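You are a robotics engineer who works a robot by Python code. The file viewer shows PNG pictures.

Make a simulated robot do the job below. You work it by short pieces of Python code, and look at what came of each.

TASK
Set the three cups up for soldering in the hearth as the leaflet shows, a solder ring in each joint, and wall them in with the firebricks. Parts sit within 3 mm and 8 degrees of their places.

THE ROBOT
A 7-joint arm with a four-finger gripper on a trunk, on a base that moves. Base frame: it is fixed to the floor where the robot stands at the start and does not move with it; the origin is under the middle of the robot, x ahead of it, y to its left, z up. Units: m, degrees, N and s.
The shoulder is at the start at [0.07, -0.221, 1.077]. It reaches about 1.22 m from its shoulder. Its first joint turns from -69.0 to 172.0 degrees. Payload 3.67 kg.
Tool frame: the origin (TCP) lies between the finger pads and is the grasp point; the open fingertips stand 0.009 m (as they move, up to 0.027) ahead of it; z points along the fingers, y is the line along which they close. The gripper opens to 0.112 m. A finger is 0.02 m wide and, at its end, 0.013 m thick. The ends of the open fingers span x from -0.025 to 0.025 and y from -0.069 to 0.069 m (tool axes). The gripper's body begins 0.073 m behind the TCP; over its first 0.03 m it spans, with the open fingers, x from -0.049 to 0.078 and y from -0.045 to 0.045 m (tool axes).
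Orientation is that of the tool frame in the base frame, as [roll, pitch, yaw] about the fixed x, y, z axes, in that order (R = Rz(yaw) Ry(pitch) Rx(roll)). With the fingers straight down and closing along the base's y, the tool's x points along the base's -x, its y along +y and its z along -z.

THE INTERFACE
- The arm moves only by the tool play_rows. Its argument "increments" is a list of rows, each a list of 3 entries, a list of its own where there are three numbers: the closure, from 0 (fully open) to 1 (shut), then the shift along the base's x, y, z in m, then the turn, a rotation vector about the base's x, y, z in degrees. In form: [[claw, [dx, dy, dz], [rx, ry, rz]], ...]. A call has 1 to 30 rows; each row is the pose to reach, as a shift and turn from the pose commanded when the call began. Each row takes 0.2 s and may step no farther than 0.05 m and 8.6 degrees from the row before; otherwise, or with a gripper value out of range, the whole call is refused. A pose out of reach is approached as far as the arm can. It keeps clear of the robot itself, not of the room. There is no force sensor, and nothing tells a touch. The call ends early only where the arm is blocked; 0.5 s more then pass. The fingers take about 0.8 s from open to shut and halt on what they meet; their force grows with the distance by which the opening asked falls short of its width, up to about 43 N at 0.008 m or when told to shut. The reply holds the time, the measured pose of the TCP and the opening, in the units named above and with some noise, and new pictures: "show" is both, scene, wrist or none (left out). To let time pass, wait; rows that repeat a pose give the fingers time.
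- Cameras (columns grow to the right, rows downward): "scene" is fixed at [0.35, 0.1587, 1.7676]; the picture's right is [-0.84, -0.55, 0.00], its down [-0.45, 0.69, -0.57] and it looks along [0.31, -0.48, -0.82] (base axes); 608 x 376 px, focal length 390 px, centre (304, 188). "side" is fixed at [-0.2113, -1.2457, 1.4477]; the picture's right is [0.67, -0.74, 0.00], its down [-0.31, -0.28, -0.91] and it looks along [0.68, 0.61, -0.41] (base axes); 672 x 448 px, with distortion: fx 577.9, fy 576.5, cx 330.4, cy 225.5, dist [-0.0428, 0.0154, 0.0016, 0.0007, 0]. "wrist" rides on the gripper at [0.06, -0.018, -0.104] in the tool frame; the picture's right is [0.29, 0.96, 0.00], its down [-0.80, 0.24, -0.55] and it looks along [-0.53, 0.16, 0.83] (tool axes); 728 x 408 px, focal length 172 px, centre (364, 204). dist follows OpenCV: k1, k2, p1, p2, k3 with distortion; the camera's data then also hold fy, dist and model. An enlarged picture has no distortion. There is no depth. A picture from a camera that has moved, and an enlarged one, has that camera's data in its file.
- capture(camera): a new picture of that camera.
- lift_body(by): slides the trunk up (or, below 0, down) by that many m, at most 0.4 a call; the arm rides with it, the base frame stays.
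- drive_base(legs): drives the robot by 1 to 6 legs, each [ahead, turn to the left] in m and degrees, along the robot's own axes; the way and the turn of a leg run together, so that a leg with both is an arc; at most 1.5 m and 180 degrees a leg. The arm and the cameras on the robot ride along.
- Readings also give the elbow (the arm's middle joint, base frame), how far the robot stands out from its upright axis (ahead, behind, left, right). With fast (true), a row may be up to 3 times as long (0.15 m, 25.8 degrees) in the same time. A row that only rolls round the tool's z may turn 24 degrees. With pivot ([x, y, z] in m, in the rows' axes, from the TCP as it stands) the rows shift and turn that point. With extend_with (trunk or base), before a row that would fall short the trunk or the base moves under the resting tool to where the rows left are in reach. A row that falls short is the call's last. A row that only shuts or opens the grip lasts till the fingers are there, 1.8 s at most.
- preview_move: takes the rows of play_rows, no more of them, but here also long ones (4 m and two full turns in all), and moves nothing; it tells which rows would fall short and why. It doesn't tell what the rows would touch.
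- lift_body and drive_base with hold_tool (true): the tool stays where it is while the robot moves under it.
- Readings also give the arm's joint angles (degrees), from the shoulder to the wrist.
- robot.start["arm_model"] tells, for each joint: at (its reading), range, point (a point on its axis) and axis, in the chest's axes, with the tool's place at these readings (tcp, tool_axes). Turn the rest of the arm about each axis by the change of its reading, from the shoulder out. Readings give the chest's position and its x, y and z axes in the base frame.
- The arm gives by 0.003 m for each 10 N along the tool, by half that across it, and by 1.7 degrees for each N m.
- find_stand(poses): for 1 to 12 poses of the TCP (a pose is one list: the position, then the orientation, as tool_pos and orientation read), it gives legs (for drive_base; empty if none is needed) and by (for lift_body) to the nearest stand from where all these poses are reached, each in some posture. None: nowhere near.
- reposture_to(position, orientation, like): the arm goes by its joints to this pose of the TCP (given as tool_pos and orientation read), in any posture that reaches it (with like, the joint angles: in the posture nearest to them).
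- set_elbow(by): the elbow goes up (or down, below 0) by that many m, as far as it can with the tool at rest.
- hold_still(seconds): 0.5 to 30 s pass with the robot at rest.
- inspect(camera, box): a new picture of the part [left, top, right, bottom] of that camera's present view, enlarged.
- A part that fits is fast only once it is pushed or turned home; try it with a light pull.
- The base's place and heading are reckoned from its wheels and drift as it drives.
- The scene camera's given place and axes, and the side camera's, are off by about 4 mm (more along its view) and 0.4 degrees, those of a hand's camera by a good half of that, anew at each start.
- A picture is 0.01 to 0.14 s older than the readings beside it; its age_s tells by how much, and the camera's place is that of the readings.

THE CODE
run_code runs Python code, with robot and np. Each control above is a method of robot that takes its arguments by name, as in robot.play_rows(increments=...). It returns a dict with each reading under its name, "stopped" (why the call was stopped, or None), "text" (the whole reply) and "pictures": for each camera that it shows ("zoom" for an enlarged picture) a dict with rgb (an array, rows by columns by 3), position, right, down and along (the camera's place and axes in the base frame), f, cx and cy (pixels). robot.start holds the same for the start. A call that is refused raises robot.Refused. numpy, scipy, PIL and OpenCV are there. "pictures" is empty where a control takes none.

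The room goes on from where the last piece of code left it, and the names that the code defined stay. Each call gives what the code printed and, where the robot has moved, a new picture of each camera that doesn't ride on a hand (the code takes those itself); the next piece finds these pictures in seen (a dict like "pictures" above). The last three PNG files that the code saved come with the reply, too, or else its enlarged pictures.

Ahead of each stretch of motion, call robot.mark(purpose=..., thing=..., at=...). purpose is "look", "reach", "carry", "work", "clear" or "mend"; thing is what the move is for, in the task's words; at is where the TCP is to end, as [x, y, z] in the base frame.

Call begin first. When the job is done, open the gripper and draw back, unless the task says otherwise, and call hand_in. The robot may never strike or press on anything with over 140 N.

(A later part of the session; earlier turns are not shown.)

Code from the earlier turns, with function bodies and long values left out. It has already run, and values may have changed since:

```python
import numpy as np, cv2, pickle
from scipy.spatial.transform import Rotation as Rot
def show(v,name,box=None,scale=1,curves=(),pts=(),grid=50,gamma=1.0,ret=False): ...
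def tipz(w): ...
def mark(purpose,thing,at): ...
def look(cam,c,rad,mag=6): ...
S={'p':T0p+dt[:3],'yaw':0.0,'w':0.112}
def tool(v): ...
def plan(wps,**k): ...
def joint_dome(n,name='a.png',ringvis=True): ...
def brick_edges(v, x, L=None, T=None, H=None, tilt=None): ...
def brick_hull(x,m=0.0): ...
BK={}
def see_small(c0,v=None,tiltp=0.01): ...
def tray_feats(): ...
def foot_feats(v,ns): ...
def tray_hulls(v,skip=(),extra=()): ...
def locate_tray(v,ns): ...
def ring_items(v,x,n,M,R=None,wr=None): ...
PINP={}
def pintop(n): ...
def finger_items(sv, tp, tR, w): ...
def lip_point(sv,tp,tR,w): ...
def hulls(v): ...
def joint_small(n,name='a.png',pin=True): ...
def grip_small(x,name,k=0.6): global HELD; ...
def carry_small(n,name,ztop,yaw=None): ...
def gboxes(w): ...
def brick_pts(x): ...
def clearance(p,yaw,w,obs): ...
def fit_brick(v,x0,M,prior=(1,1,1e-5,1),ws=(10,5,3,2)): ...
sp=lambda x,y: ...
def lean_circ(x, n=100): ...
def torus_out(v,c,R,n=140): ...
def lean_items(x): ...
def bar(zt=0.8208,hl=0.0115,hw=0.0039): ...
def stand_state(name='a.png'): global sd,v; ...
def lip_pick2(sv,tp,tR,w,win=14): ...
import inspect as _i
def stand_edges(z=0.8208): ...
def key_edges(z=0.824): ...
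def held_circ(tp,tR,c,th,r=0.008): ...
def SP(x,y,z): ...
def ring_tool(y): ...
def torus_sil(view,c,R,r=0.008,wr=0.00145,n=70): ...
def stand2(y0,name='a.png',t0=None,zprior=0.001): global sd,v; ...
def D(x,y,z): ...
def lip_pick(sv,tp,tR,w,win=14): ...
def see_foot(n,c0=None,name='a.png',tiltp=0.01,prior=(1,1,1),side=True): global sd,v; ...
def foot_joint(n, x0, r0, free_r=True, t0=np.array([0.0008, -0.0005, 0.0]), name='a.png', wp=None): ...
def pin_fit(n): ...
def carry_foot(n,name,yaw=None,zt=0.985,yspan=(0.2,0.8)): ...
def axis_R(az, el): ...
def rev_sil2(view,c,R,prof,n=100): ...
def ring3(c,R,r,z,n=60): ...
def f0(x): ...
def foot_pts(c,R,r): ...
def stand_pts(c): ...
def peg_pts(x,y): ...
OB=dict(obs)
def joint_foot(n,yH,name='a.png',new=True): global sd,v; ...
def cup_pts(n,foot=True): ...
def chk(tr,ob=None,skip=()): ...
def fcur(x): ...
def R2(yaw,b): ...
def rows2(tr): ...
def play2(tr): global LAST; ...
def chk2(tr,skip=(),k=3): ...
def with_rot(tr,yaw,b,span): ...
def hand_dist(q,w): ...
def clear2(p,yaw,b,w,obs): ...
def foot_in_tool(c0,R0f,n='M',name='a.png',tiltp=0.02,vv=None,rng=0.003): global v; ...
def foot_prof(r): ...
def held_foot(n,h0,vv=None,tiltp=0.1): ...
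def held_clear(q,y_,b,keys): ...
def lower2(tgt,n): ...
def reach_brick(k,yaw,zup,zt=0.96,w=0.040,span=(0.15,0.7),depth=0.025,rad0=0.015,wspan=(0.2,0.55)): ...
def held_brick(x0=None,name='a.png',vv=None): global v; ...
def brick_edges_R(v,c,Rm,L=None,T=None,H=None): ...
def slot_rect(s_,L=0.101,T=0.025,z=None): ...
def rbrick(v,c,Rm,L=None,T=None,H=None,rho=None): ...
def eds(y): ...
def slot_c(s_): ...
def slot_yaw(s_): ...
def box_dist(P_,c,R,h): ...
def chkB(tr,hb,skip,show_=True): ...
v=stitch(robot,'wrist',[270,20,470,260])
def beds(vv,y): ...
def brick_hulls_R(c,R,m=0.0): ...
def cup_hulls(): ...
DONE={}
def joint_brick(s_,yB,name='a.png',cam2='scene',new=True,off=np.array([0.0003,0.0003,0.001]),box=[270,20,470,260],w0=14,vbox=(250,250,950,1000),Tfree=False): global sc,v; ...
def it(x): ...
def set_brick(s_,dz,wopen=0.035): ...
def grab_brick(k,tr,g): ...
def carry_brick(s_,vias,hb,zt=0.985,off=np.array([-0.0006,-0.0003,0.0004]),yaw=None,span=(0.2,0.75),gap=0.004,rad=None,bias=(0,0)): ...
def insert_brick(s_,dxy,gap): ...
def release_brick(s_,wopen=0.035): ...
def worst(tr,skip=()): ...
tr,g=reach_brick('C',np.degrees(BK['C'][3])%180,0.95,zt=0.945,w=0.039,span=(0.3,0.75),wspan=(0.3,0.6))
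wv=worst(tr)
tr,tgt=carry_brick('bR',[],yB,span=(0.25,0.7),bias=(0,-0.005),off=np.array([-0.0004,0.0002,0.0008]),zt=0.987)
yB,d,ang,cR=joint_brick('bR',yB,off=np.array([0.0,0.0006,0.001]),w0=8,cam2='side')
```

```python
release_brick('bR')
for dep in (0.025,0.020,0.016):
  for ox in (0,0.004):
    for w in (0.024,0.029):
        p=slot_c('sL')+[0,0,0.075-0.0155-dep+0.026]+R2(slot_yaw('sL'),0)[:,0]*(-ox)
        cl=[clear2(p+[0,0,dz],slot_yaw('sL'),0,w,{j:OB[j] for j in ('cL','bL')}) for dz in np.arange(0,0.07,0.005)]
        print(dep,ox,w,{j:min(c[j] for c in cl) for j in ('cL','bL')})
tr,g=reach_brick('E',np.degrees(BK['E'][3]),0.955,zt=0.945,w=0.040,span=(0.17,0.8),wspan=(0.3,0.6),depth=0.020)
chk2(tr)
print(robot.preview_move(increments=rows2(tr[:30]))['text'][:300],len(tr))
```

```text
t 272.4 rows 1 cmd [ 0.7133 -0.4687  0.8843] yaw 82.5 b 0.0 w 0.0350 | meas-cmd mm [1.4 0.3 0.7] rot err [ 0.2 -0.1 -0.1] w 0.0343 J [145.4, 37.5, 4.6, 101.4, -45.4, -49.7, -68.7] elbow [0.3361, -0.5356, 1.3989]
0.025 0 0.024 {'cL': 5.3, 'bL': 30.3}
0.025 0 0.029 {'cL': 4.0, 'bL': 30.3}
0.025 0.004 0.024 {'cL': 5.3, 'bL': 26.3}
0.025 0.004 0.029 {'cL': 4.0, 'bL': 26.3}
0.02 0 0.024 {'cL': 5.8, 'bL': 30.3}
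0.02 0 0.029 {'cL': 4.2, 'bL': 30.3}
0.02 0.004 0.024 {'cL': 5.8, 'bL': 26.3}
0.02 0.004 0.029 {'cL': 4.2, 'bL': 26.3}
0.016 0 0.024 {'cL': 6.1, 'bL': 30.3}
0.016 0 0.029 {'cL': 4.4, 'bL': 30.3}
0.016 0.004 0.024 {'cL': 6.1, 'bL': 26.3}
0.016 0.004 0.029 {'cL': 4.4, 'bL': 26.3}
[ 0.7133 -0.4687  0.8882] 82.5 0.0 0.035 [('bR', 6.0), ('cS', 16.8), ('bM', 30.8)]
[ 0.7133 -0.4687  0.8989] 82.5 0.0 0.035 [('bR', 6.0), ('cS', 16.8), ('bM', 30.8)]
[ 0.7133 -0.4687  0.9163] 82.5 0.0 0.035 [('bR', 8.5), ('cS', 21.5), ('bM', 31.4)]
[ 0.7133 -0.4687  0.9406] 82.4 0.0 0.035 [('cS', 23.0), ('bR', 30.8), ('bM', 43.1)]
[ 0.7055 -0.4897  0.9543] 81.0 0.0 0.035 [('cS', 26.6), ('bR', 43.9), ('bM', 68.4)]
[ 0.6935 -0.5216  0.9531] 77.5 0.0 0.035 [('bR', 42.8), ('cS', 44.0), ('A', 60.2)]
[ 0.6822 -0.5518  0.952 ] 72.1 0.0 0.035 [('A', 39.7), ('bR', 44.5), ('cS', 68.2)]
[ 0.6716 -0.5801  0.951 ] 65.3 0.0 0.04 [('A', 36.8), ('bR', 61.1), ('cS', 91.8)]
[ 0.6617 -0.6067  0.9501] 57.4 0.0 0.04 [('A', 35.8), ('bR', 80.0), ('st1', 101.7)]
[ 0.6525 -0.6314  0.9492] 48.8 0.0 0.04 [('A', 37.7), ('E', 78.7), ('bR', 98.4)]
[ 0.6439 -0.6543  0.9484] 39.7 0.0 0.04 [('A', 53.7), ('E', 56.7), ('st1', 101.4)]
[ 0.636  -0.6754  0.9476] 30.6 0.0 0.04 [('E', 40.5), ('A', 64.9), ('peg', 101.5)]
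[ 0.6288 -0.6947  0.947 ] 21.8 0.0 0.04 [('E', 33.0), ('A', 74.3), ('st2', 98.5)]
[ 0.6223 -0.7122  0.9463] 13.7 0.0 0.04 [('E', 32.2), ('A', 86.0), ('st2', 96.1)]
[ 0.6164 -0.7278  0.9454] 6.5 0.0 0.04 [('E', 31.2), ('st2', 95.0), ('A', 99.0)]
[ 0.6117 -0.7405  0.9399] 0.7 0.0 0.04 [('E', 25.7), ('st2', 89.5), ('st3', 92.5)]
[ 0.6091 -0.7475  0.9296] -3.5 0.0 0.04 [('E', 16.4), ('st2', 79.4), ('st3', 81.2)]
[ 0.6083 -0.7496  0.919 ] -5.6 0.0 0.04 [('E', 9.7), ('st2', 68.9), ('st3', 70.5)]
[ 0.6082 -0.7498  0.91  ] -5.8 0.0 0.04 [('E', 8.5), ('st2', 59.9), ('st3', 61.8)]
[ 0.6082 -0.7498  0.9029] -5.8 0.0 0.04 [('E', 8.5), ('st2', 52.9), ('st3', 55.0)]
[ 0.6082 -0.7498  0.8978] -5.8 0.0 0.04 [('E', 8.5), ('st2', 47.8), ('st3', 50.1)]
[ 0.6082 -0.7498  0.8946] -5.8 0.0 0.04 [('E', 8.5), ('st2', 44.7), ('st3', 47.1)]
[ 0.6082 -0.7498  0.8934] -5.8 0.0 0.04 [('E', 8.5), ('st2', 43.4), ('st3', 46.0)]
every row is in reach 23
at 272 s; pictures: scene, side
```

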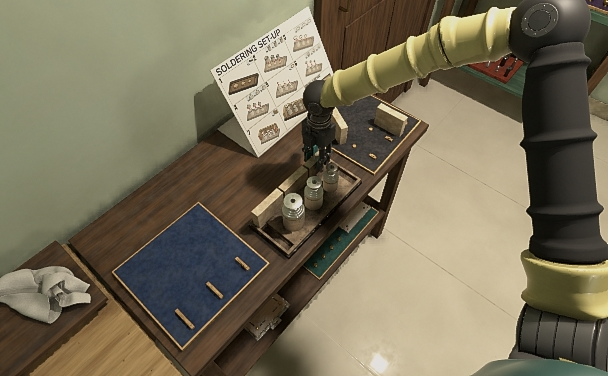

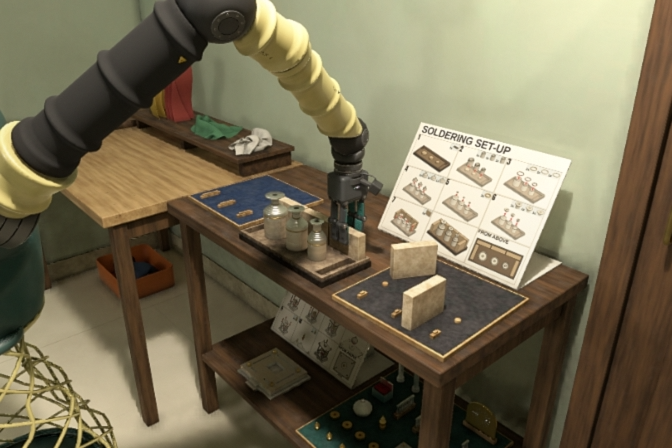

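```python
def reach_brick0(k,yaw,zup,zt=0.945,w=0.040,span=(0.17,0.7),depth=0.025,rad0=0.015,wspan=(0.3,0.6),up=(0,0)):
    g=np.r_[BK[k][:2],0.8878-depth+tipz(0.024)]-np.array([0.0005,0,0.0008])
    tr=plan([np.r_[S['p'][:2]+up,zup],np.r_[g[:2],zt],g],rad=[rad0,0.03],w=w,wspan=wspan,v0=0.007,v1=0.002,yaw=yaw,yspan=span)
    return [(q,y_,0.0,w_) for q,y_,w_ in tr],g
tr,g=reach_brick0('E',np.degrees(BK['E'][3]),0.955,depth=0.020,span=(0.15,0.8))
chk2(tr,k=2)
ys=np.array([S['yaw']]+[t[1] for t in tr]); print(np.abs(np.diff(ys)).max()); assert np.abs(np.diff(ys)).max()<8.5
wv=worst(tr); assert min(wv.values())>5
assert 'every row is in reach' in robot.preview_move(increments=rows2(tr[:30]))['text']
yB=grab_brick('E',tr,g)
yB[2]=g[2]+0.001-0.8878
tr,tgt=carry_brick('sL',[],yB,span=(0.25,0.7),bias=(-0.005,0.008),off=np.array([0.0002,0.0003,0.001]),zt=1.035,rad=[0.06,0.035])
chkB(tr,yB,('E',)); print(len(tr))
```

```text
[ 0.7133 -0.4687  0.8883] 82.5 0.0 0.035 [('bR', 6.0), ('cS', 16.8)]
[ 0.7133 -0.4687  0.8993] 82.5 0.0 0.035 [('bR', 6.0), ('cS', 16.8)]
[ 0.7133 -0.4687  0.9173] 82.5 0.0 0.035 [('bR', 9.1), ('cS', 22.1)]
[ 0.7133 -0.4688  0.9422] 82.5 0.0 0.035 [('cS', 23.0), ('bR', 32.4)]
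[ 0.7046 -0.4921  0.9542] 79.5 0.0 0.035 [('cS', 27.4), ('bR', 43.8)]
[ 0.6945 -0.5191  0.9532] 71.6 0.0 0.035 [('cS', 41.3), ('bR', 42.8)]
[ 0.6872 -0.5386  0.9525] 63.6 0.0 0.035 [('bR', 42.5), ('A', 44.3)]
[ 0.6809 -0.5554  0.9519] 55.6 0.0 0.035 [('A', 40.0), ('bR', 45.0)]
[ 0.6751 -0.571   0.9514] 47.6 0.0 0.035 [('A', 38.4), ('bR', 50.3)]
[ 0.6695 -0.586   0.9508] 39.6 0.0 0.04 [('A', 36.6), ('bR', 56.7)]
[ 0.6639 -0.6009  0.9503] 31.7 0.0 0.04 [('A', 36.0), ('bR', 64.7)]
[ 0.6581 -0.6163  0.9497] 23.7 0.0 0.04 [('A', 36.9), ('bR', 75.9)]
[ 0.6521 -0.6326  0.9492] 15.7 0.0 0.04 [('A', 43.4), ('E', 76.8)]
[ 0.6452 -0.6509  0.9485] 7.7 0.0 0.04 [('A', 44.6), ('E', 61.7)]
[ 0.6373 -0.6721  0.9478] 0.3 0.0 0.04 [('E', 46.3), ('A', 51.3)]
[ 0.6298 -0.692   0.9471] -4.2 0.0 0.04 [('E', 35.4), ('A', 65.9)]
[ 0.6231 -0.71    0.9464] -5.8 0.0 0.04 [('E', 32.3), ('A', 82.1)]
[ 0.6171 -0.7261  0.9456] -5.8 0.0 0.04 [('E', 31.5), ('st2', 95.4)]
[ 0.6121 -0.7394  0.9407] -5.8 0.0 0.04 [('E', 26.6), ('st2', 90.4)]
[ 0.6092 -0.7471  0.9306] -5.8 0.0 0.04 [('E', 17.5), ('st2', 80.3)]
[ 0.6083 -0.7496  0.9197] -5.8 0.0 0.04 [('E', 10.1), ('st2', 69.6)]
[ 0.6082 -0.7498  0.9104] -5.8 0.0 0.04 [('E', 8.5), ('st2', 60.4)]
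[ 0.6082 -0.7498  0.9032] -5.8 0.0 0.04 [('E', 8.5), ('st2', 53.2)]
[ 0.6082 -0.7498  0.8979] -5.8 0.0 0.04 [('E', 8.5), ('st2', 48.0)]
[ 0.6082 -0.7498  0.8947] -5.8 0.0 0.04 [('E', 8.5), ('st2', 44.7)]
[ 0.6082 -0.7498  0.8934] -5.8 0.0 0.04 [('E', 8.5), ('st2', 43.4)]
7.988097986241581
t 278.4 rows 27 cmd [ 0.6082 -0.7498  0.8934] yaw -5.8 b 0.0 w 0.0145 | meas-cmd mm [-0.2 -1.6 -0.7] rot err [ 0.   0.1 -0.1] w 0.0242 J [153.6, 40.7, -25.5, 90.5, -26.4, -48.9, -19.5] elbow [0.2705, -0.5743, 1.4047]
held [-0.0001  0.0001  0.0057] [0.37 0.12 0.08] w 0.0242
[ 0.6082 -0.7498  0.8971] -5.8 [('st2', 48.6)] brick: [('A', 123.6), ('hearth', 218.4)]
[ 0.6082 -0.7498  0.9067] -5.8 [('st2', 57.9)] brick: [('A', 123.6), ('hearth', 218.4)]
[ 0.6082 -0.7498  0.9223] -5.8 [('st2', 73.2)] brick: [('A', 123.6), ('hearth', 219.0)]
[ 0.6082 -0.7498  0.9439] -5.8 [('st2', 94.5)] brick: [('A', 123.6), ('hearth', 221.7)]
[ 0.6082 -0.7498  0.9714] -5.8 [('st2', 121.8)] brick: [('A', 123.6), ('hearth', 228.0)]
[ 0.6088 -0.7449  1.0043] -5.8 [('A', 149.4)] brick: [('A', 124.2), ('bR', 227.8)]
[ 0.6122 -0.7173  1.0306] -5.8 [('A', 150.0)] brick: [('A', 112.8), ('bR', 207.2)]
[ 0.6174 -0.6743  1.0343] -5.8 [('A', 134.3)] brick: [('A', 86.1), ('bR', 168.2)]
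[ 0.6228 -0.6307  1.0339] -5.8 [('A', 127.8)] brick: [('A', 68.1), ('bR', 129.2)]
[ 0.6281 -0.5871  1.0335] -5.9 [('A', 127.1)] brick: [('A', 67.5), ('bR', 94.8)]
[ 0.6333 -0.5442  1.0331] -6.0 [('cS', 112.5)] brick: [('bR', 71.7), ('A', 77.7)]
[ 0.6383 -0.5033  1.0327] -6.1 [('cS', 93.7)] brick: [('cS', 53.0), ('bR', 67.7)]
[ 0.643  -0.4643  1.0324] -6.3 [('cS', 89.8)] brick: [('cS', 34.6), ('bR', 67.4)]
[ 0.6476 -0.4274  1.032 ] -6.5 [('cM', 84.4)] brick: [('cS', 34.2), ('cM', 43.6)]
[ 0.6518 -0.3924  1.0317] -6.6 [('cM', 81.6)] brick: [('cM', 26.4), ('cS', 37.4)]
[ 0.6558 -0.3594  1.0314] -6.8 [('cL', 80.0)] brick: [('cM', 26.1), ('cL', 50.0)]
[ 0.6596 -0.3283  1.0311] -7.0 [('cL', 72.8)] brick: [('cL', 23.4), ('cM', 25.9)]
[ 0.6632 -0.2993  1.0309] -7.2 [('cL', 72.6)] brick: [('cL', 17.4), ('cM', 39.8)]
[ 0.6665 -0.2722  1.0306] -7.3 [('cL', 72.3)] brick: [('cL', 17.1), ('cM', 63.1)]
[ 0.6695 -0.2471  1.0304] -7.4 [('cL', 72.1)] brick: [('cL', 16.9), ('bL', 65.8)]
[ 0.6725 -0.2244  1.0272] -7.5 [('cL', 69.0)] brick: [('cL', 22.1), ('bL', 62.7)]
[ 0.6749 -0.2107  1.0119] -7.5 [('cL', 56.2)] brick: [('cL', 31.2), ('bL', 47.6)]
[ 0.676  -0.2092  0.9929] -7.5 [('cL', 39.2)] brick: [('bL', 29.0), ('cL', 32.7)]
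[ 0.6767 -0.2104  0.9756] -7.5 [('cL', 24.5)] brick: [('bL', 13.3), ('cL', 25.7)]
[ 0.6773 -0.2114  0.9603] -7.5 [('cL', 16.6)] brick: [('bL', 7.8), ('cL', 24.8)]
[ 0.6779 -0.2123  0.947 ] -7.5 [('cL', 15.6)] brick: [('bL', 7.2), ('cL', 24.0)]
[ 0.6784 -0.213   0.9357] -7.5 [('cL', 15.0)] brick: [('bL', 6.6), ('cL', 23.3)]
[ 0.6787 -0.2136  0.9264] -7.5 [('cL', 11.2)] brick: [('bL', 6.2), ('hearth', 20.4)]
[ 0.679  -0.2141  0.9191] -7.5 [('cL', 7.7)] brick: [('bL', 5.8), ('hearth', 13.1)]
[ 0.6793 -0.2145  0.9137] -7.5 [('cL', 7.4)] brick: [('bL', 5.5), ('hearth', 7.8)]
[ 0.6794 -0.2147  0.9104] -7.5 [('cL', 7.2)] brick: [('hearth', 4.4), ('bL', 5.4)]
[ 0.6795 -0.2148  0.909 ] -7.5 [('cL', 7.1)] brick: [('hearth', 3.0), ('bL', 5.3)]
32
at 278 s; pictures: scene, side, a.png
```

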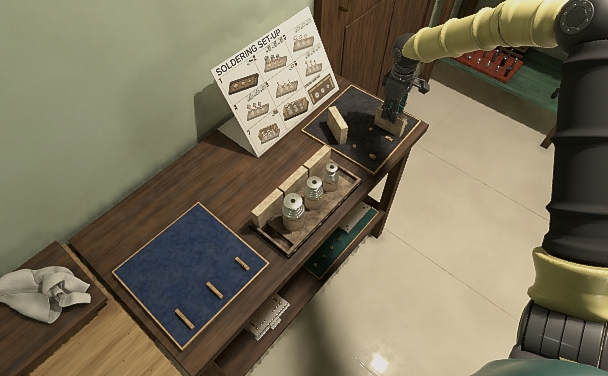

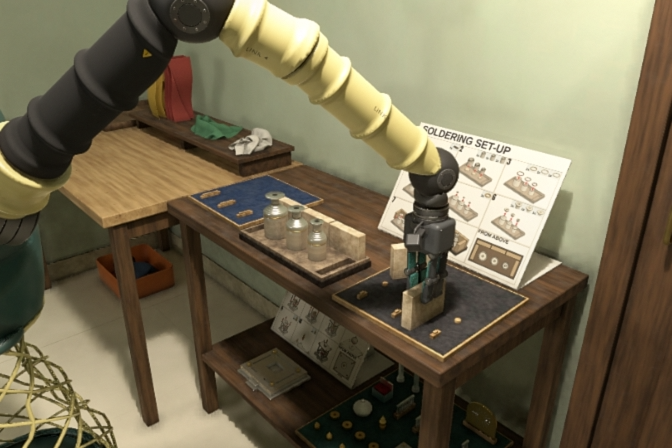

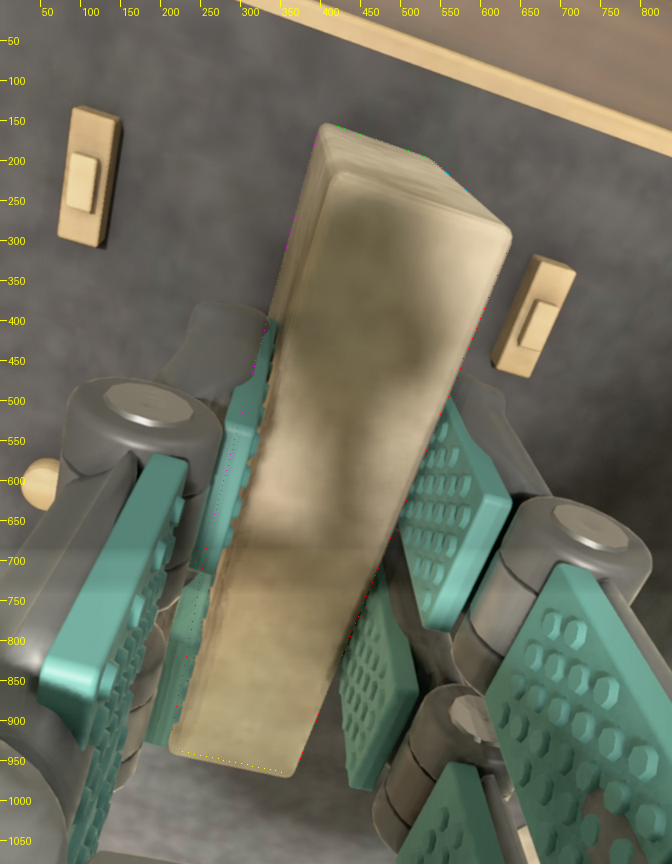

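```python
src=_i.getsource(carry_brick).replace("bias=(0,0)):","bias=(0,0),**kw):").replace("v0=0.006,v1=0.002)","v0=0.006,v1=0.002,**kw)")
exec(src)
yB[2]=0.0055
for acc in (0.013,0.014,0.015,0.016):
    tr,tgt=carry_brick('sL',[],yB,span=(0.25,0.7),bias=(-0.005,0.008),off=np.array([0.0002,0.0,0.001]),zt=1.04,rad=[0.08,0.035],vmax=0.048,acc=acc)
    if len(tr)<=30: break
print(acc,len(tr),np.linalg.norm(np.diff([S['p']]+[t[0] for t in tr],axis=0),axis=1).max())
chkB(tr[8:],yB,('E',))
assert len(tr)<=30 and 'every row is in reach' in robot.preview_move(increments=rows2(tr))['text']
mark('carry','firebrick',tgt-[0,0,0.0195])
play2(tr); OB.pop('E')
yB,d,ang,cR=joint_brick('sL',yB,off=np.array([0.0002,0.0003,0.001]))
```

```text
0.016 32 0.04704063342713939
[ 0.6236 -0.6239  1.0388] -5.8 [('A', 132.4)] brick: [('A', 73.2), ('bR', 126.9)]
[ 0.629  -0.5792  1.0384] -5.9 [('A', 131.7)] brick: [('A', 74.5), ('bR', 94.1)]
[ 0.6342 -0.5364  1.038 ] -6.0 [('cS', 112.2)] brick: [('bR', 75.5), ('cS', 84.1)]
[ 0.6392 -0.4956  1.0377] -6.1 [('cS', 96.8)] brick: [('cS', 52.1), ('bR', 73.7)]
[ 0.6439 -0.4568  1.0373] -6.3 [('cS', 94.7)] brick: [('cS', 40.6), ('cM', 72.2)]
[ 0.6484 -0.4199  1.037 ] -6.5 [('cM', 87.8)] brick: [('cS', 40.3), ('cM', 42.4)]
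[ 0.6527 -0.3851  1.0366] -6.6 [('cM', 86.5)] brick: [('cM', 32.4), ('cS', 46.2)]
[ 0.6567 -0.3522  1.0363] -6.8 [('cL', 82.0)] brick: [('cM', 32.1), ('cL', 46.1)]
[ 0.6605 -0.3212  1.0361] -7.0 [('cL', 77.8)] brick: [('cL', 25.1), ('cM', 32.9)]
[ 0.664  -0.2923  1.0358] -7.2 [('cL', 77.5)] brick: [('cL', 23.4), ('cM', 49.1)]
[ 0.6673 -0.2653  1.0355] -7.3 [('cL', 77.2)] brick: [('cL', 23.1), ('bL', 71.9)]
[ 0.6703 -0.2403  1.0353] -7.4 [('cL', 77.0)] brick: [('cL', 22.9), ('bL', 71.7)]
[ 0.6733 -0.2185  1.0289] -7.5 [('cL', 71.2)] brick: [('cL', 28.5), ('bL', 65.4)]
[ 0.6753 -0.209   1.0107] -7.5 [('cL', 55.6)] brick: [('cL', 33.0), ('bL', 47.4)]
[ 0.6762 -0.2092  0.9915] -7.5 [('cL', 38.0)] brick: [('bL', 28.7), ('cL', 32.6)]
[ 0.6768 -0.2103  0.9743] -7.5 [('cL', 23.7)] brick: [('bL', 13.0), ('cL', 25.8)]
[ 0.6774 -0.2112  0.9591] -7.5 [('cL', 16.6)] brick: [('bL', 7.8), ('cL', 24.9)]
[ 0.678  -0.2121  0.9458] -7.5 [('cL', 15.8)] brick: [('bL', 7.1), ('cL', 24.2)]
[ 0.6784 -0.2128  0.9346] -7.5 [('cL', 15.2)] brick: [('bL', 6.6), ('cL', 23.5)]
[ 0.6788 -0.2134  0.9253] -7.5 [('cL', 10.6)] brick: [('bL', 6.2), ('hearth', 20.4)]
[ 0.6791 -0.2138  0.918 ] -7.5 [('cL', 8.0)] brick: [('bL', 5.8), ('hearth', 13.1)]
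[ 0.6793 -0.2142  0.9126] -7.5 [('cL', 7.7)] brick: [('bL', 5.6), ('hearth', 7.7)]
[ 0.6794 -0.2144  0.9093] -7.5 [('cL', 7.5)] brick: [('hearth', 4.4), ('bL', 5.4)]
[ 0.6795 -0.2145  0.9079] -7.5 [('cL', 7.4)] brick: [('hearth', 3.0), ('bL', 5.3)]
Traceback (most recent call last):
  File "code156", line 9, in <module>
    assert len(tr)<=30 and 'every row is in reach' in robot.preview_move(increments=rows2(tr))['text']
           ^^^^^^^^^^^^^^^^^^^^^^^^^^^^^^^^^^^^^^^^^^^^^^^^^^^^^^^^^^^^^^^^^^^^^^^^^^^^^^^^^^^^^^^^^^^
AssertionError
at 278 s; pictures: none, as the robot has not moved
```

```python
from scipy.interpolate import CubicSpline
def retime(tr,n=30):
    if len(tr)<=n: return tr
    A=np.array([np.r_[S['p'],S['yaw'],S['b']]]+[np.r_[q,y_,b] for q,y_,b,_ in tr]); t=np.arange(len(A)); ts=np.linspace(0,len(A)-1,n+1)[1:]
    B_=CubicSpline(t,A)(ts); B_[-1]=A[-1]
    return [(r[:3],r[3],r[4],tr[int(round(s_))-1][3]) for r,s_ in zip(B_,ts)]
tr,tgt=carry_brick('sL',[],yB,span=(0.25,0.7),bias=(-0.005,0.008),off=np.array([0.0002,0.0,0.001]),zt=1.04,rad=[0.08,0.035],vmax=0.044)
tr=retime(tr); st_=np.linalg.norm(np.diff([S['p']]+[t[0] for t in tr],axis=0),axis=1); print(len(tr),st_.round(3)); assert st_.max()<0.0498
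assert 'every row is in reach' in robot.preview_move(increments=rows2(tr))['text']
mark('carry','firebrick',tgt-[0,0,0.0195])
play2(tr); OB.pop('E')
yB,d,ang,cR=joint_brick('sL',yB,off=np.array([0.0002,0.0003,0.001]))
```

```text
30 [0.004 0.011 0.018 0.025 0.031 0.038 0.044 0.047 0.047 0.047 0.045 0.043 0.04  0.038 0.036 0.033 0.031 0.029 0.027 0.024 0.022 0.02  0.018 0.015 0.013 0.011
 0.008 0.006 0.004 0.002]
t 284.8 rows 30 cmd [ 0.6795 -0.2145  0.9079] yaw -7.5 b 0.0 w 0.0145 | meas-cmd mm [ 1.4 -1.5  0.1] rot err [-0.1  0.  -0.1] w 0.0242 J [148.4, 2.0, 2.3, 113.2, -5.3, -35.3, 13.0] elbow [0.3722, -0.2387, 1.4969]
slot - brick bottom mm: world [-0.6   0.49 -3.77] along/across [-0.66  0.41] yaw err -0.15 lean along/across [-0.07  0.48] held [-0.0001 -0.0001  0.0056] [0.28 0.13 0.03] tool-cmd [ 0.6 -0.1  0.9] dT 0.0
at 285 s; pictures: scene, side, a.png
```

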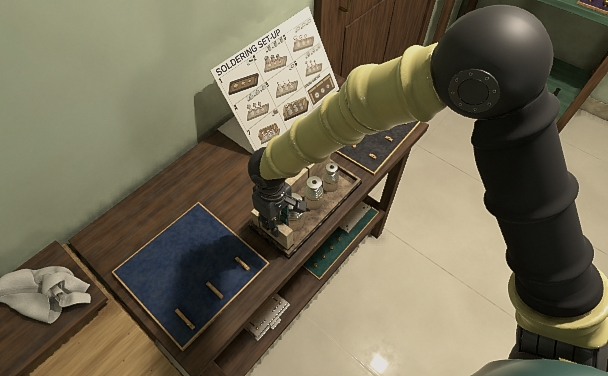

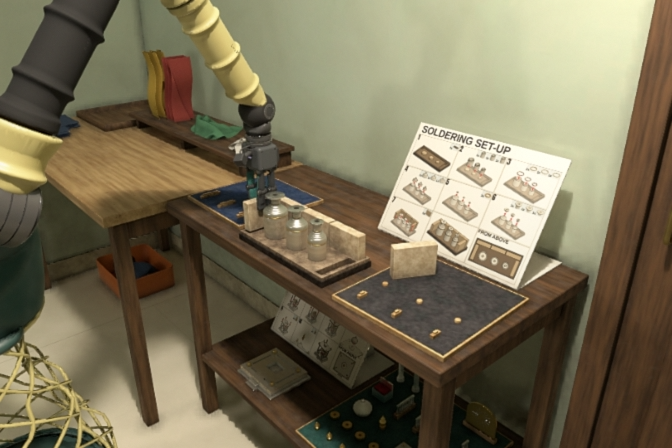

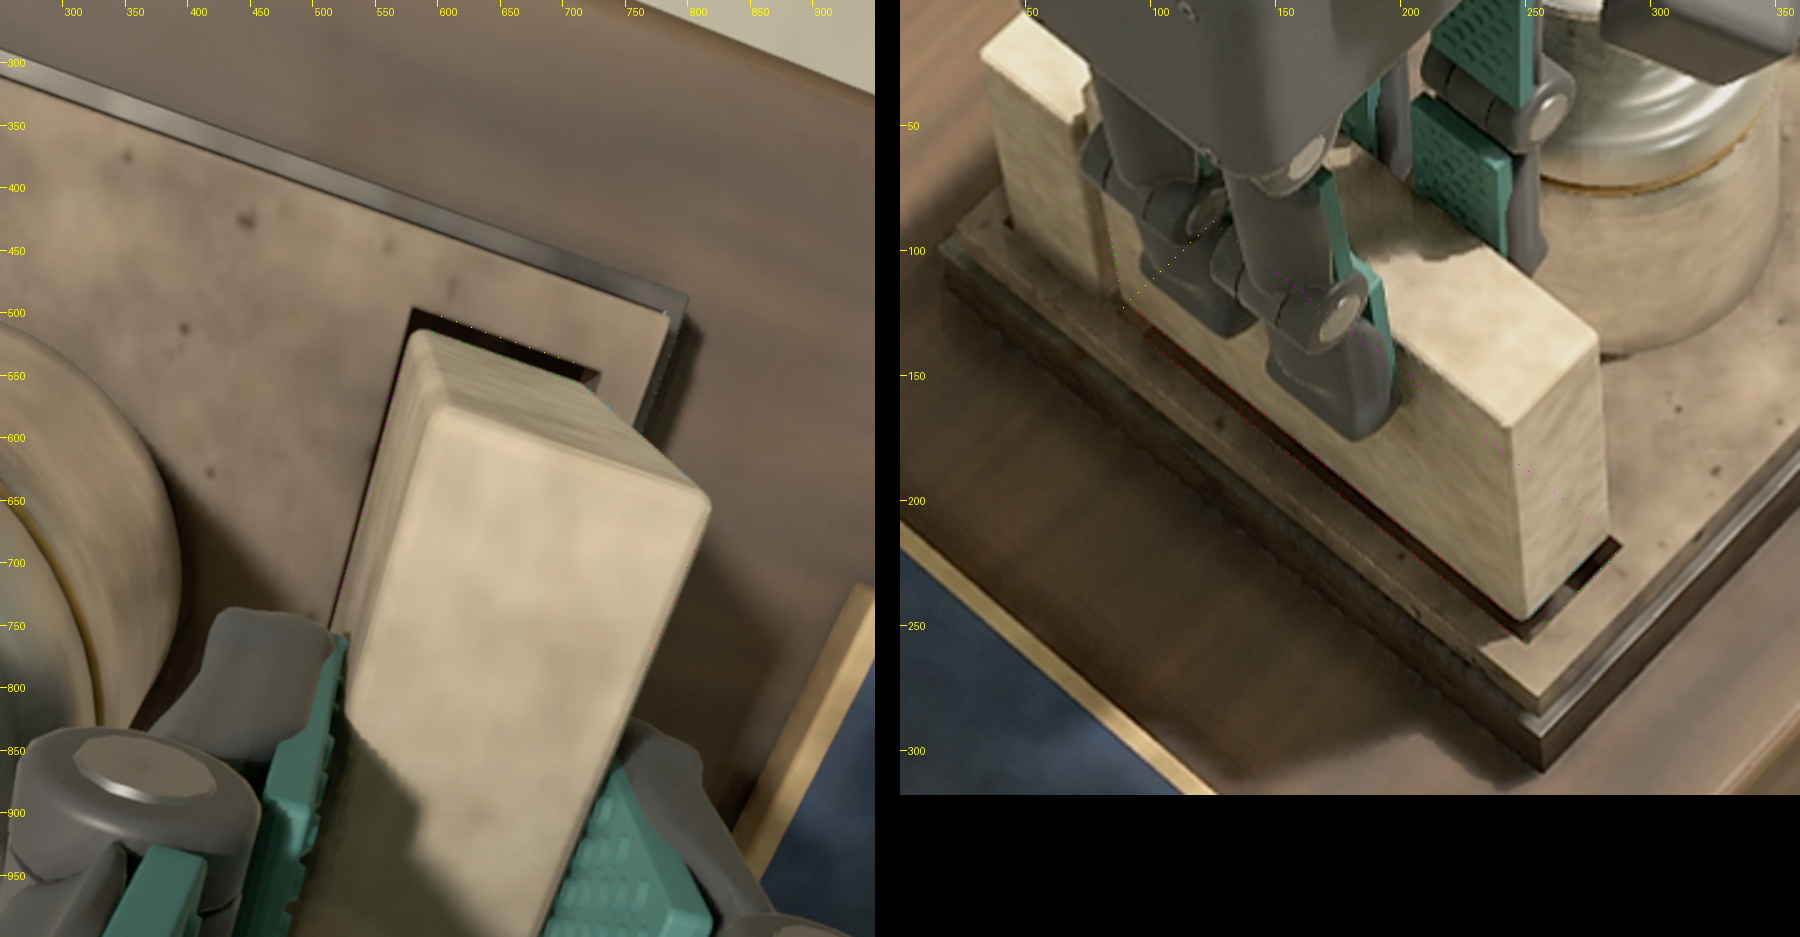

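```python
insert_brick('sL',np.array([-0.0005,0.0004]),0.0040)
yB,d,ang,cR=joint_brick('sL',yB,off=np.array([0.0005,0.0,0.001]),w0=8)
tp,tR=tool(v); print(clear2(tp,S['yaw'],0,0.029,{'cL':OB['cL']}),[clear2(tp+[0,0,dz],S['yaw'],0,0.029,{'cL':OB['cL']})['cL'] for dz in np.arange(0,0.06,0.005)])
sd=look('side',PINP['L']+[0,0.02,0.02],0.07); show(sd,'b.png',scale=2.4)
```

```text
t 286.8 rows 9 cmd [ 0.679  -0.2141  0.8887] yaw -7.5 b 0.0 w 0.0145 | meas-cmd mm [ 1.8 -0.2  1.5] rot err [-0.1  0.  -0.1] w 0.0242 J [146.8, 1.8, 2.3, 113.5, -5.3, -33.4, 13.0] elbow [0.3808, -0.2382, 1.4917]
slot - brick bottom mm: world [ 0.95 -1.58 16.43] along/across [ 1.15 -1.44] yaw err -0.09 lean along/across [0.09 0.88] held [-0.     -0.0002  0.0052] [0.74 0.23 0.02] tool-cmd [-0.1  2.2 -0.5] dT 0.0
{'cL': 7.0, 'tray': 49.2} [7.0, 7.2, 7.4, 7.4, 7.4, 7.4, 7.4, 8.5, 11.8, 13.6, 13.6, 13.6]
at 287 s; pictures: scene, side, a.png, b.png
```

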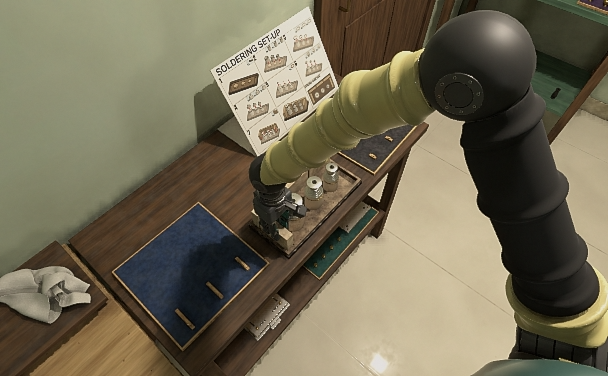

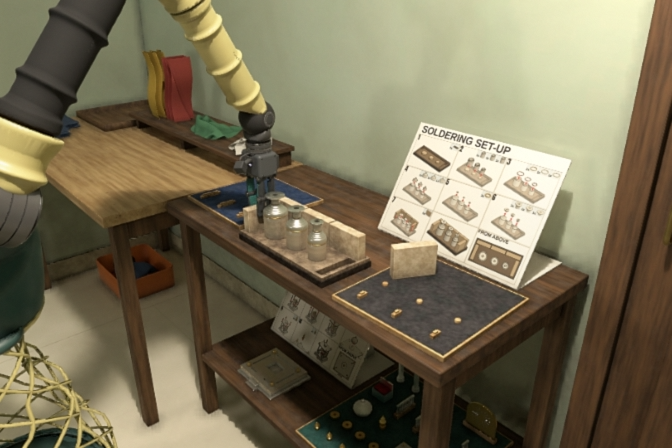

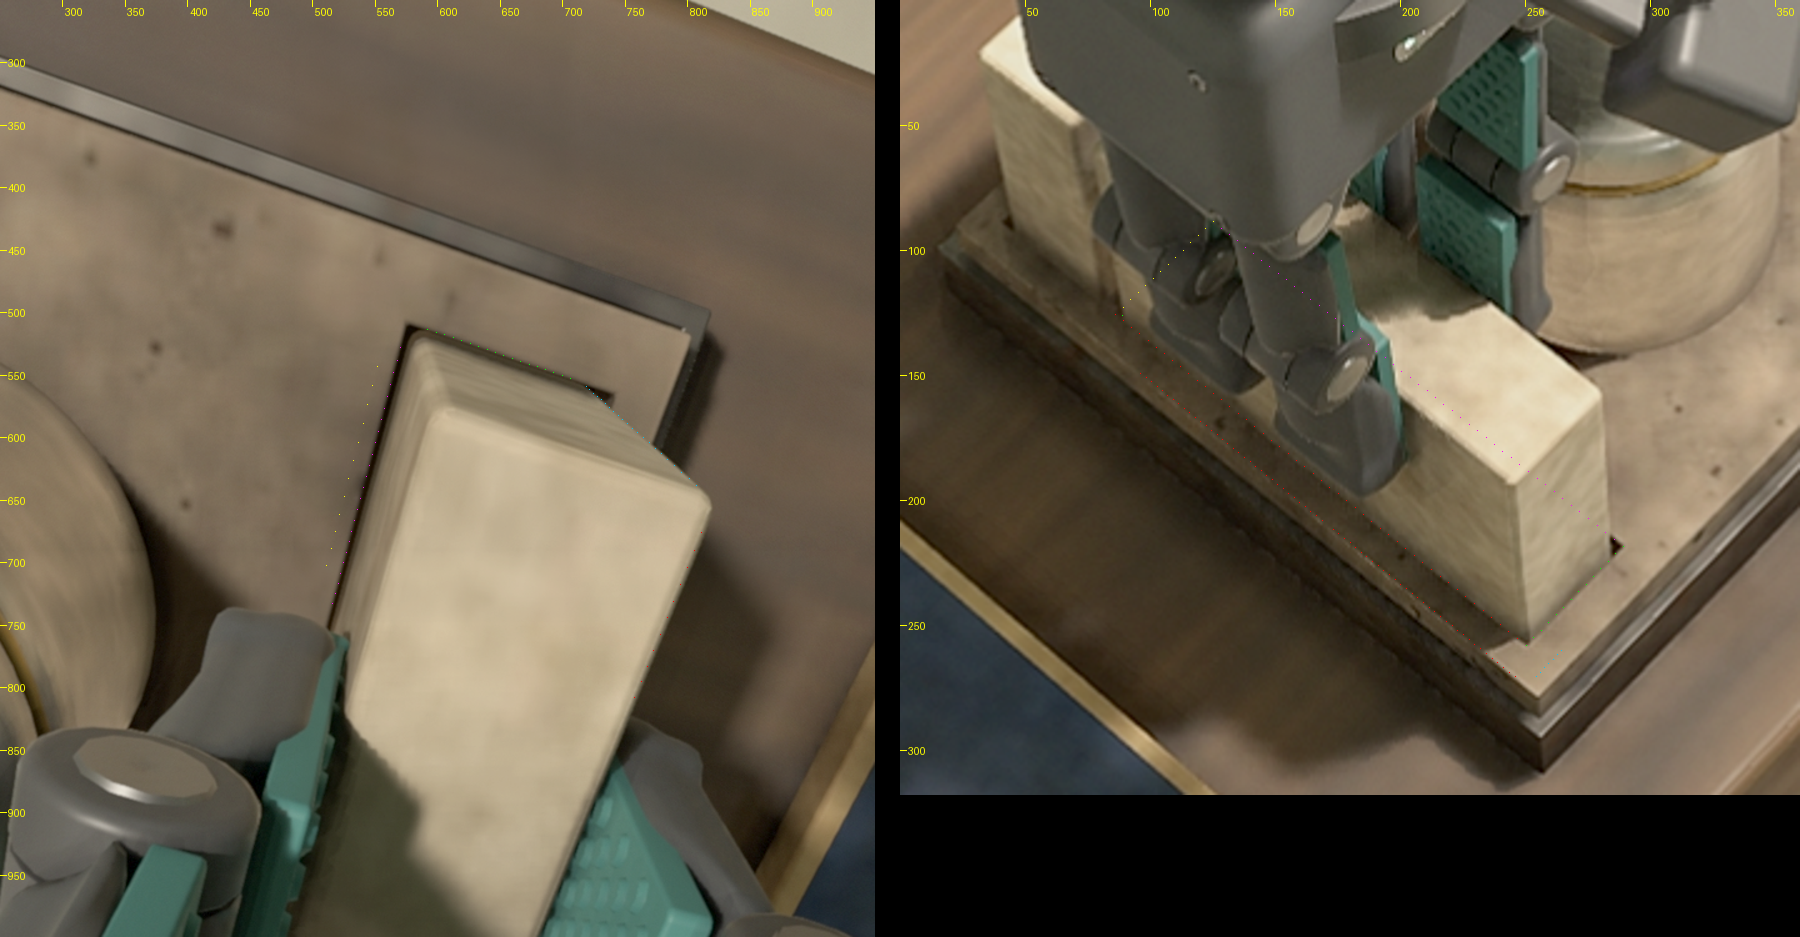

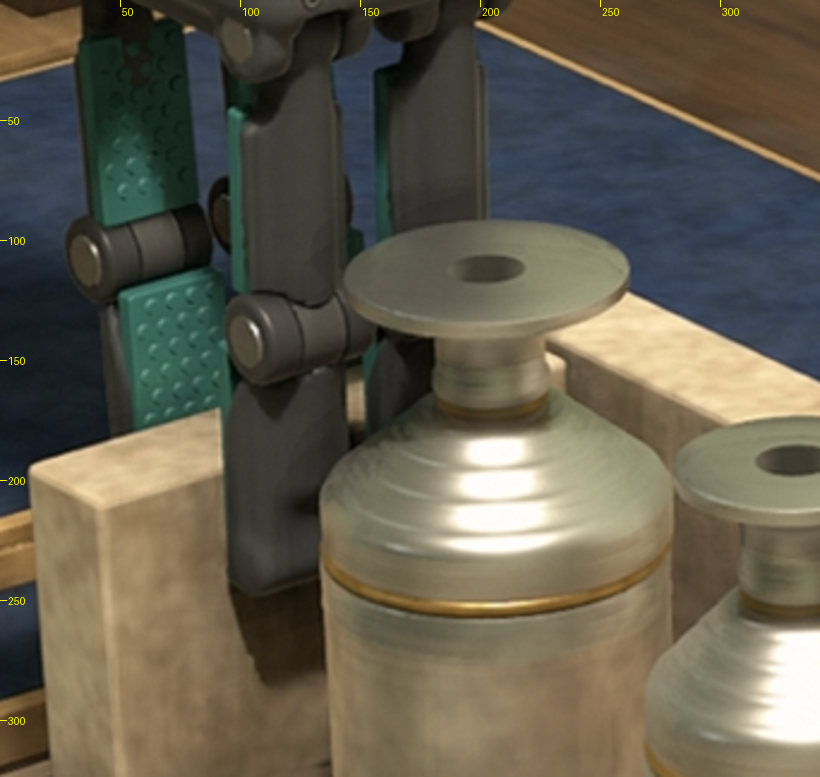

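```python
release_brick('sL',0.029)
tr,g=reach_brick0('A',np.degrees(BK['A'][3]),0.988,zt=0.965,depth=0.022,span=(0.3,0.75),wspan=(0.3,0.6),up=(0,0.004),rad0=0.018)
tr=retime(tr,29); chk2(tr,k=2)
wv=worst(tr,('sL',)); print(wv); assert min(wv.values())>3.5
assert 'every row is in reach' in robot.preview_move(increments=rows2(tr[:30]))['text']
yB=grab_brick('A',tr,g)
yB[2]=g[2]+0.0003-0.8878
tr,tgt=carry_brick('sR',[],yB,span=(0.15,0.55),bias=(-0.007,-0.006),off=np.array([0.0004,0.0002,0.001]),zt=0.93,rad=[0.02,0.012])
chkB(tr,yB,('A',)); print(len(tr))
```

```text
t 287.3 rows 1 cmd [ 0.679  -0.2141  0.8887] yaw -7.5 b 0.0 w 0.0290 | meas-cmd mm [ 1.7 -0.4  1.6] rot err [-0.1  0.  -0.1] w 0.0286 J [146.8, 1.8, 2.3, 113.4, -5.3, -33.4, 13.0] elbow [0.3852, -0.2365, 1.4917]
[ 0.679  -0.2139  0.8926] -7.5 0.0 0.029 [('sL', 2.2), ('cL', 5.2)]
[ 0.679  -0.2135  0.9031] -7.5 0.0 0.029 [('sL', 1.8), ('cL', 5.8)]
[ 0.679  -0.2128  0.9202] -7.5 0.0 0.029 [('cL', 6.6), ('sL', 9.9)]
[ 0.679  -0.2118  0.9438] -7.5 0.0 0.029 [('cL', 13.6), ('sL', 33.5)]
[ 0.679  -0.2109  0.9741] -7.5 0.0 0.029 [('cL', 21.4), ('sL', 63.7)]
[ 0.6834 -0.2402  0.9864] -7.5 0.0 0.029 [('cL', 28.0), ('sL', 76.0)]
[ 0.6892 -0.2804  0.9842] -7.5 0.0 0.029 [('cL', 25.8), ('cM', 49.2)]
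[ 0.6948 -0.3189  0.9821] -8.3 0.0 0.029 [('cL', 23.7), ('cM', 31.9)]
[ 0.7002 -0.3556  0.9801] -11.6 0.0 0.029 [('cM', 29.9), ('cL', 31.7)]
[ 0.7052 -0.3904  0.9783] -16.4 0.0 0.0355 [('cM', 29.9), ('cS', 39.8)]
[ 0.71   -0.4233  0.9765] -21.6 0.0 0.04 [('cS', 36.7), ('cM', 38.4)]
[ 0.7145 -0.4543  0.9748] -26.5 0.0 0.04 [('cS', 43.4), ('cM', 57.8)]
[ 0.7188 -0.4835  0.9732] -30.6 0.0 0.04 [('cS', 56.9), ('bR', 63.0)]
[ 0.7228 -0.5109  0.9717] -33.5 0.0 0.04 [('bR', 61.5), ('cS', 70.8)]
[ 0.7265 -0.5363  0.9704] -35.2 0.0 0.04 [('bR', 60.1), ('A', 62.0)]
[ 0.7299 -0.5599  0.9691] -35.5 0.0 0.04 [('A', 55.6), ('bR', 59.5)]
[ 0.7331 -0.5817  0.9679] -35.5 0.0 0.04 [('A', 53.7), ('bR', 62.8)]
[ 0.736  -0.6015  0.9668] -35.5 0.0 0.04 [('A', 52.6), ('bR', 71.4)]
[ 0.7386 -0.6192  0.9639] -35.5 0.0 0.04 [('A', 49.6), ('bR', 81.2)]
[ 0.7403 -0.6314  0.9536] -35.5 0.0 0.04 [('A', 39.8), ('bR', 84.9)]
[ 0.7409 -0.6354  0.9398] -35.5 0.0 0.04 [('A', 26.9), ('bR', 82.5)]
[ 0.741  -0.6356  0.9273] -35.5 0.0 0.04 [('A', 15.4), ('bR', 79.0)]
[ 0.741  -0.6356  0.9166] -35.5 0.0 0.04 [('A', 8.6), ('bR', 77.4)]
[ 0.741  -0.6356  0.9078] -35.5 0.0 0.04 [('A', 8.3), ('tray', 69.0)]
[ 0.741  -0.6356  0.9009] -35.5 0.0 0.04 [('A', 8.3), ('tray', 62.0)]
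[ 0.741  -0.6356  0.8958] -35.5 0.0 0.04 [('A', 8.3), ('tray', 57.0)]
[ 0.741  -0.6356  0.8927] -35.5 0.0 0.04 [('A', 8.3), ('tray', 53.9)]
[ 0.741  -0.6356  0.8914] -35.5 0.0 0.04 [('A', 8.3), ('tray', 52.6)]
{'A': 8.3, 'cM': 29.9, 'cL': 5.2}
t 293.5 rows 29 cmd [ 0.741  -0.6356  0.8914] yaw -35.5 b 0.0 w 0.0145 | meas-cmd mm [ 2.6 -0.9 -0.6] rot err [-0.2  0.   0.1] w 0.024 J [138.9, 25.8, -19.2, 84.5, -7.4, -48.5, 9.0] elbow [0.4003, -0.4584, 1.4024]
held [0.0005 0.0001 0.0037] [0.32 0.12 0.12] w 0.024
[ 0.741  -0.6356  0.8947] -35.5 [('tray', 55.8)] brick: [('hearth', 67.0), ('bR', 78.0)]
[ 0.741  -0.6356  0.9038] -35.5 [('tray', 65.0)] brick: [('hearth', 67.1), ('bR', 78.0)]
[ 0.7402 -0.6346  0.9188] -35.2 [('tray', 79.9)] brick: [('hearth', 68.2), ('bR', 77.3)]
[ 0.73   -0.6219  0.9294] -32.2 [('bR', 69.7)] brick: [('hearth', 62.8), ('bR', 68.0)]
[ 0.7147 -0.6027  0.9288] -27.2 [('bR', 53.2)] brick: [('hearth', 50.8), ('bR', 56.3)]
[ 0.7005 -0.585   0.9281] -21.2 [('bR', 40.2)] brick: [('hearth', 41.2), ('bR', 50.1)]
[ 0.6875 -0.5687  0.9275] -15.3 [('bR', 31.4)] brick: [('hearth', 33.8), ('bR', 40.6)]
[ 0.6758 -0.554   0.9269] -10.4 [('bR', 21.9)] brick: [('hearth', 27.8), ('bR', 28.6)]
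[ 0.6652 -0.5409  0.9264] -7.8 [('bR', 16.3)] brick: [('bR', 16.4), ('hearth', 23.7)]
[ 0.6559 -0.5292  0.926 ] -7.5 [('bR', 20.0)] brick: [('bR', 5.9), ('hearth', 22.7)]
[ 0.6479 -0.5191  0.9256] -7.5 [('bR', 26.6)] brick: [('bR', -2.7), ('hearth', 22.3)]
[ 0.6411 -0.5105  0.9251] -7.5 [('cS', 32.3)] brick: [('bR', 5.1), ('hearth', 21.8)]
[ 0.6381 -0.5035  0.9208] -7.5 [('cS', 26.0)] brick: [('bR', 9.1), ('hearth', 17.5)]
[ 0.6393 -0.5003  0.9147] -7.5 [('cS', 20.3)] brick: [('bR', 8.3), ('hearth', 11.5)]
[ 0.641  -0.4988  0.9102] -7.5 [('cS', 16.4)] brick: [('bR', 6.8), ('hearth', 6.9)]
[ 0.642  -0.4979  0.9074] -7.5 [('cS', 14.3)] brick: [('hearth', 4.1), ('bR', 5.9)]
[ 0.6424 -0.4976  0.9063] -7.5 [('cS', 13.6)] brick: [('hearth', 3.0), ('bR', 5.5)]
17
at 294 s; pictures: scene, side, a.png
```

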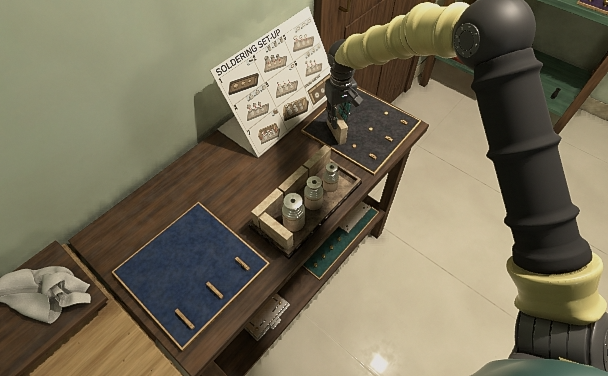

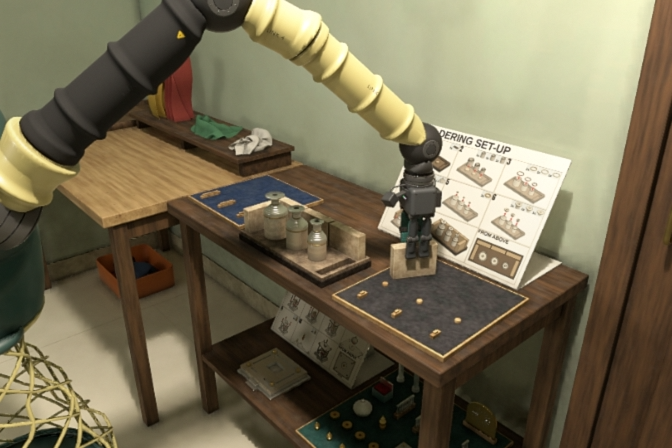

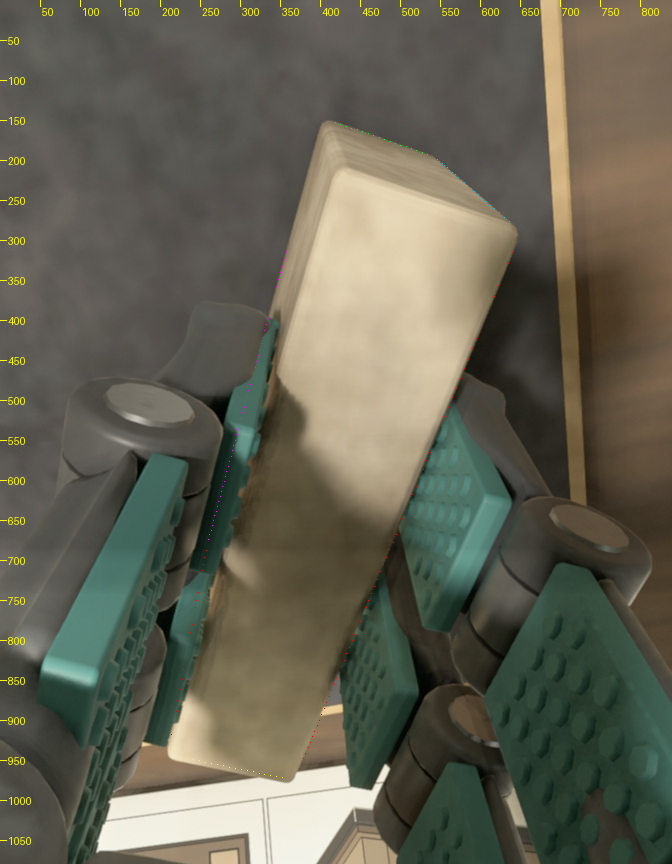

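```python
tr,tgt=carry_brick('sR',[(0.626,-0.565)],yB,span=(0.15,0.55),bias=(-0.007,-0.006),off=np.array([0.0004,0.0002,0.001]),zt=0.932,rad=[0.02,0.04,0.012])
chkB(tr,yB,('A',)); print(len(tr))
mn=min(float(box_dist(OB[k],q+R2(y_,b)@(yB[:3]+[0,0,0.0375]),R2(y_,b),np.array([0.05,0.012,0.0375])).min()) for q,y_,b,_ in tr for k in ('bR','cS')); print(mn); assert mn>0.005
assert 'every row is in reach' in robot.preview_move(increments=rows2(tr))['text']
mark('carry','firebrick',tgt-[0,0,0.0195])
play2(tr); OB.pop('A')
yB,d,ang,cR=joint_brick('sR',yB,off=np.array([0.0004,0.0002,0.001]),cam2='side')
```

```text
[ 0.741  -0.6356  0.8947] -35.5 [('tray', 55.8)] brick: [('hearth', 67.0), ('bR', 78.0)]
[ 0.741  -0.6356  0.9039] -35.5 [('tray', 65.0)] brick: [('hearth', 67.1), ('bR', 78.0)]
[ 0.7403 -0.6352  0.9189] -35.4 [('tray', 80.0)] brick: [('hearth', 68.7), ('bR', 77.7)]
[ 0.7278 -0.6275  0.9317] -33.1 [('bR', 75.6)] brick: [('hearth', 68.6), ('bR', 73.3)]
[ 0.7058 -0.614   0.932 ] -28.8 [('bR', 65.5)] brick: [('hearth', 62.2), ('bR', 68.8)]
[ 0.6848 -0.6011  0.932 ] -23.3 [('bR', 59.7)] brick: [('hearth', 57.0), ('bR', 70.0)]
[ 0.6654 -0.5892  0.932 ] -17.5 [('bR', 56.5)] brick: [('hearth', 53.1), ('bR', 66.5)]
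[ 0.6483 -0.5774  0.9319] -12.4 [('bR', 49.1)] brick: [('hearth', 49.0), ('bR', 57.7)]
[ 0.6361 -0.5632  0.9314] -8.7 [('bR', 44.6)] brick: [('hearth', 41.4), ('bR', 43.4)]
[ 0.6305 -0.5474  0.9305] -7.5 [('bR', 42.6)] brick: [('bR', 29.4), ('hearth', 31.8)]
[ 0.631  -0.5326  0.9294] -7.5 [('bR', 41.4)] brick: [('bR', 17.6), ('hearth', 26.1)]
[ 0.6329 -0.5199  0.9283] -7.5 [('bR', 40.7)] brick: [('bR', 12.0), ('hearth', 25.0)]
[ 0.6348 -0.5092  0.9266] -7.5 [('cS', 32.0)] brick: [('bR', 11.5), ('hearth', 23.3)]
[ 0.6373 -0.5027  0.9211] -7.5 [('cS', 25.3)] brick: [('bR', 9.9), ('hearth', 17.8)]
[ 0.6395 -0.5001  0.9149] -7.5 [('cS', 20.2)] brick: [('bR', 8.1), ('hearth', 11.6)]
[ 0.6411 -0.4987  0.9103] -7.5 [('cS', 16.3)] brick: [('bR', 6.7), ('hearth', 7.0)]
[ 0.6421 -0.4979  0.9074] -7.5 [('cS', 14.2)] brick: [('hearth', 4.1), ('bR', 5.8)]
[ 0.6424 -0.4976  0.9063] -7.5 [('cS', 13.6)] brick: [('hearth', 3.0), ('bR', 5.5)]
18
0.0055134330285654745
t 297.6 rows 18 cmd [ 0.6424 -0.4976  0.9063] yaw -7.5 b 0.0 w 0.0145 | meas-cmd mm [2.5 0.4 0. ] rot err [ 0.2 -0.   0. ] w 0.0146 J [151.9, 22.0, -16.1, 109.3, -17.2, -38.4, -3.7] elbow [0.3275, -0.4283, 1.4824]
slot - brick bottom mm: world [-1.63  0.81 -3.56] along/across [-1.72  0.59] yaw err -0.02 lean along/across [0.02 0.01] held [-0.0001 -0.0001  0.004 ] [0.2  0.18 0.03] tool-cmd [ 1.3 -0.7  0.7] dT 0.0
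at 298 s; pictures: scene, side, a.png
```

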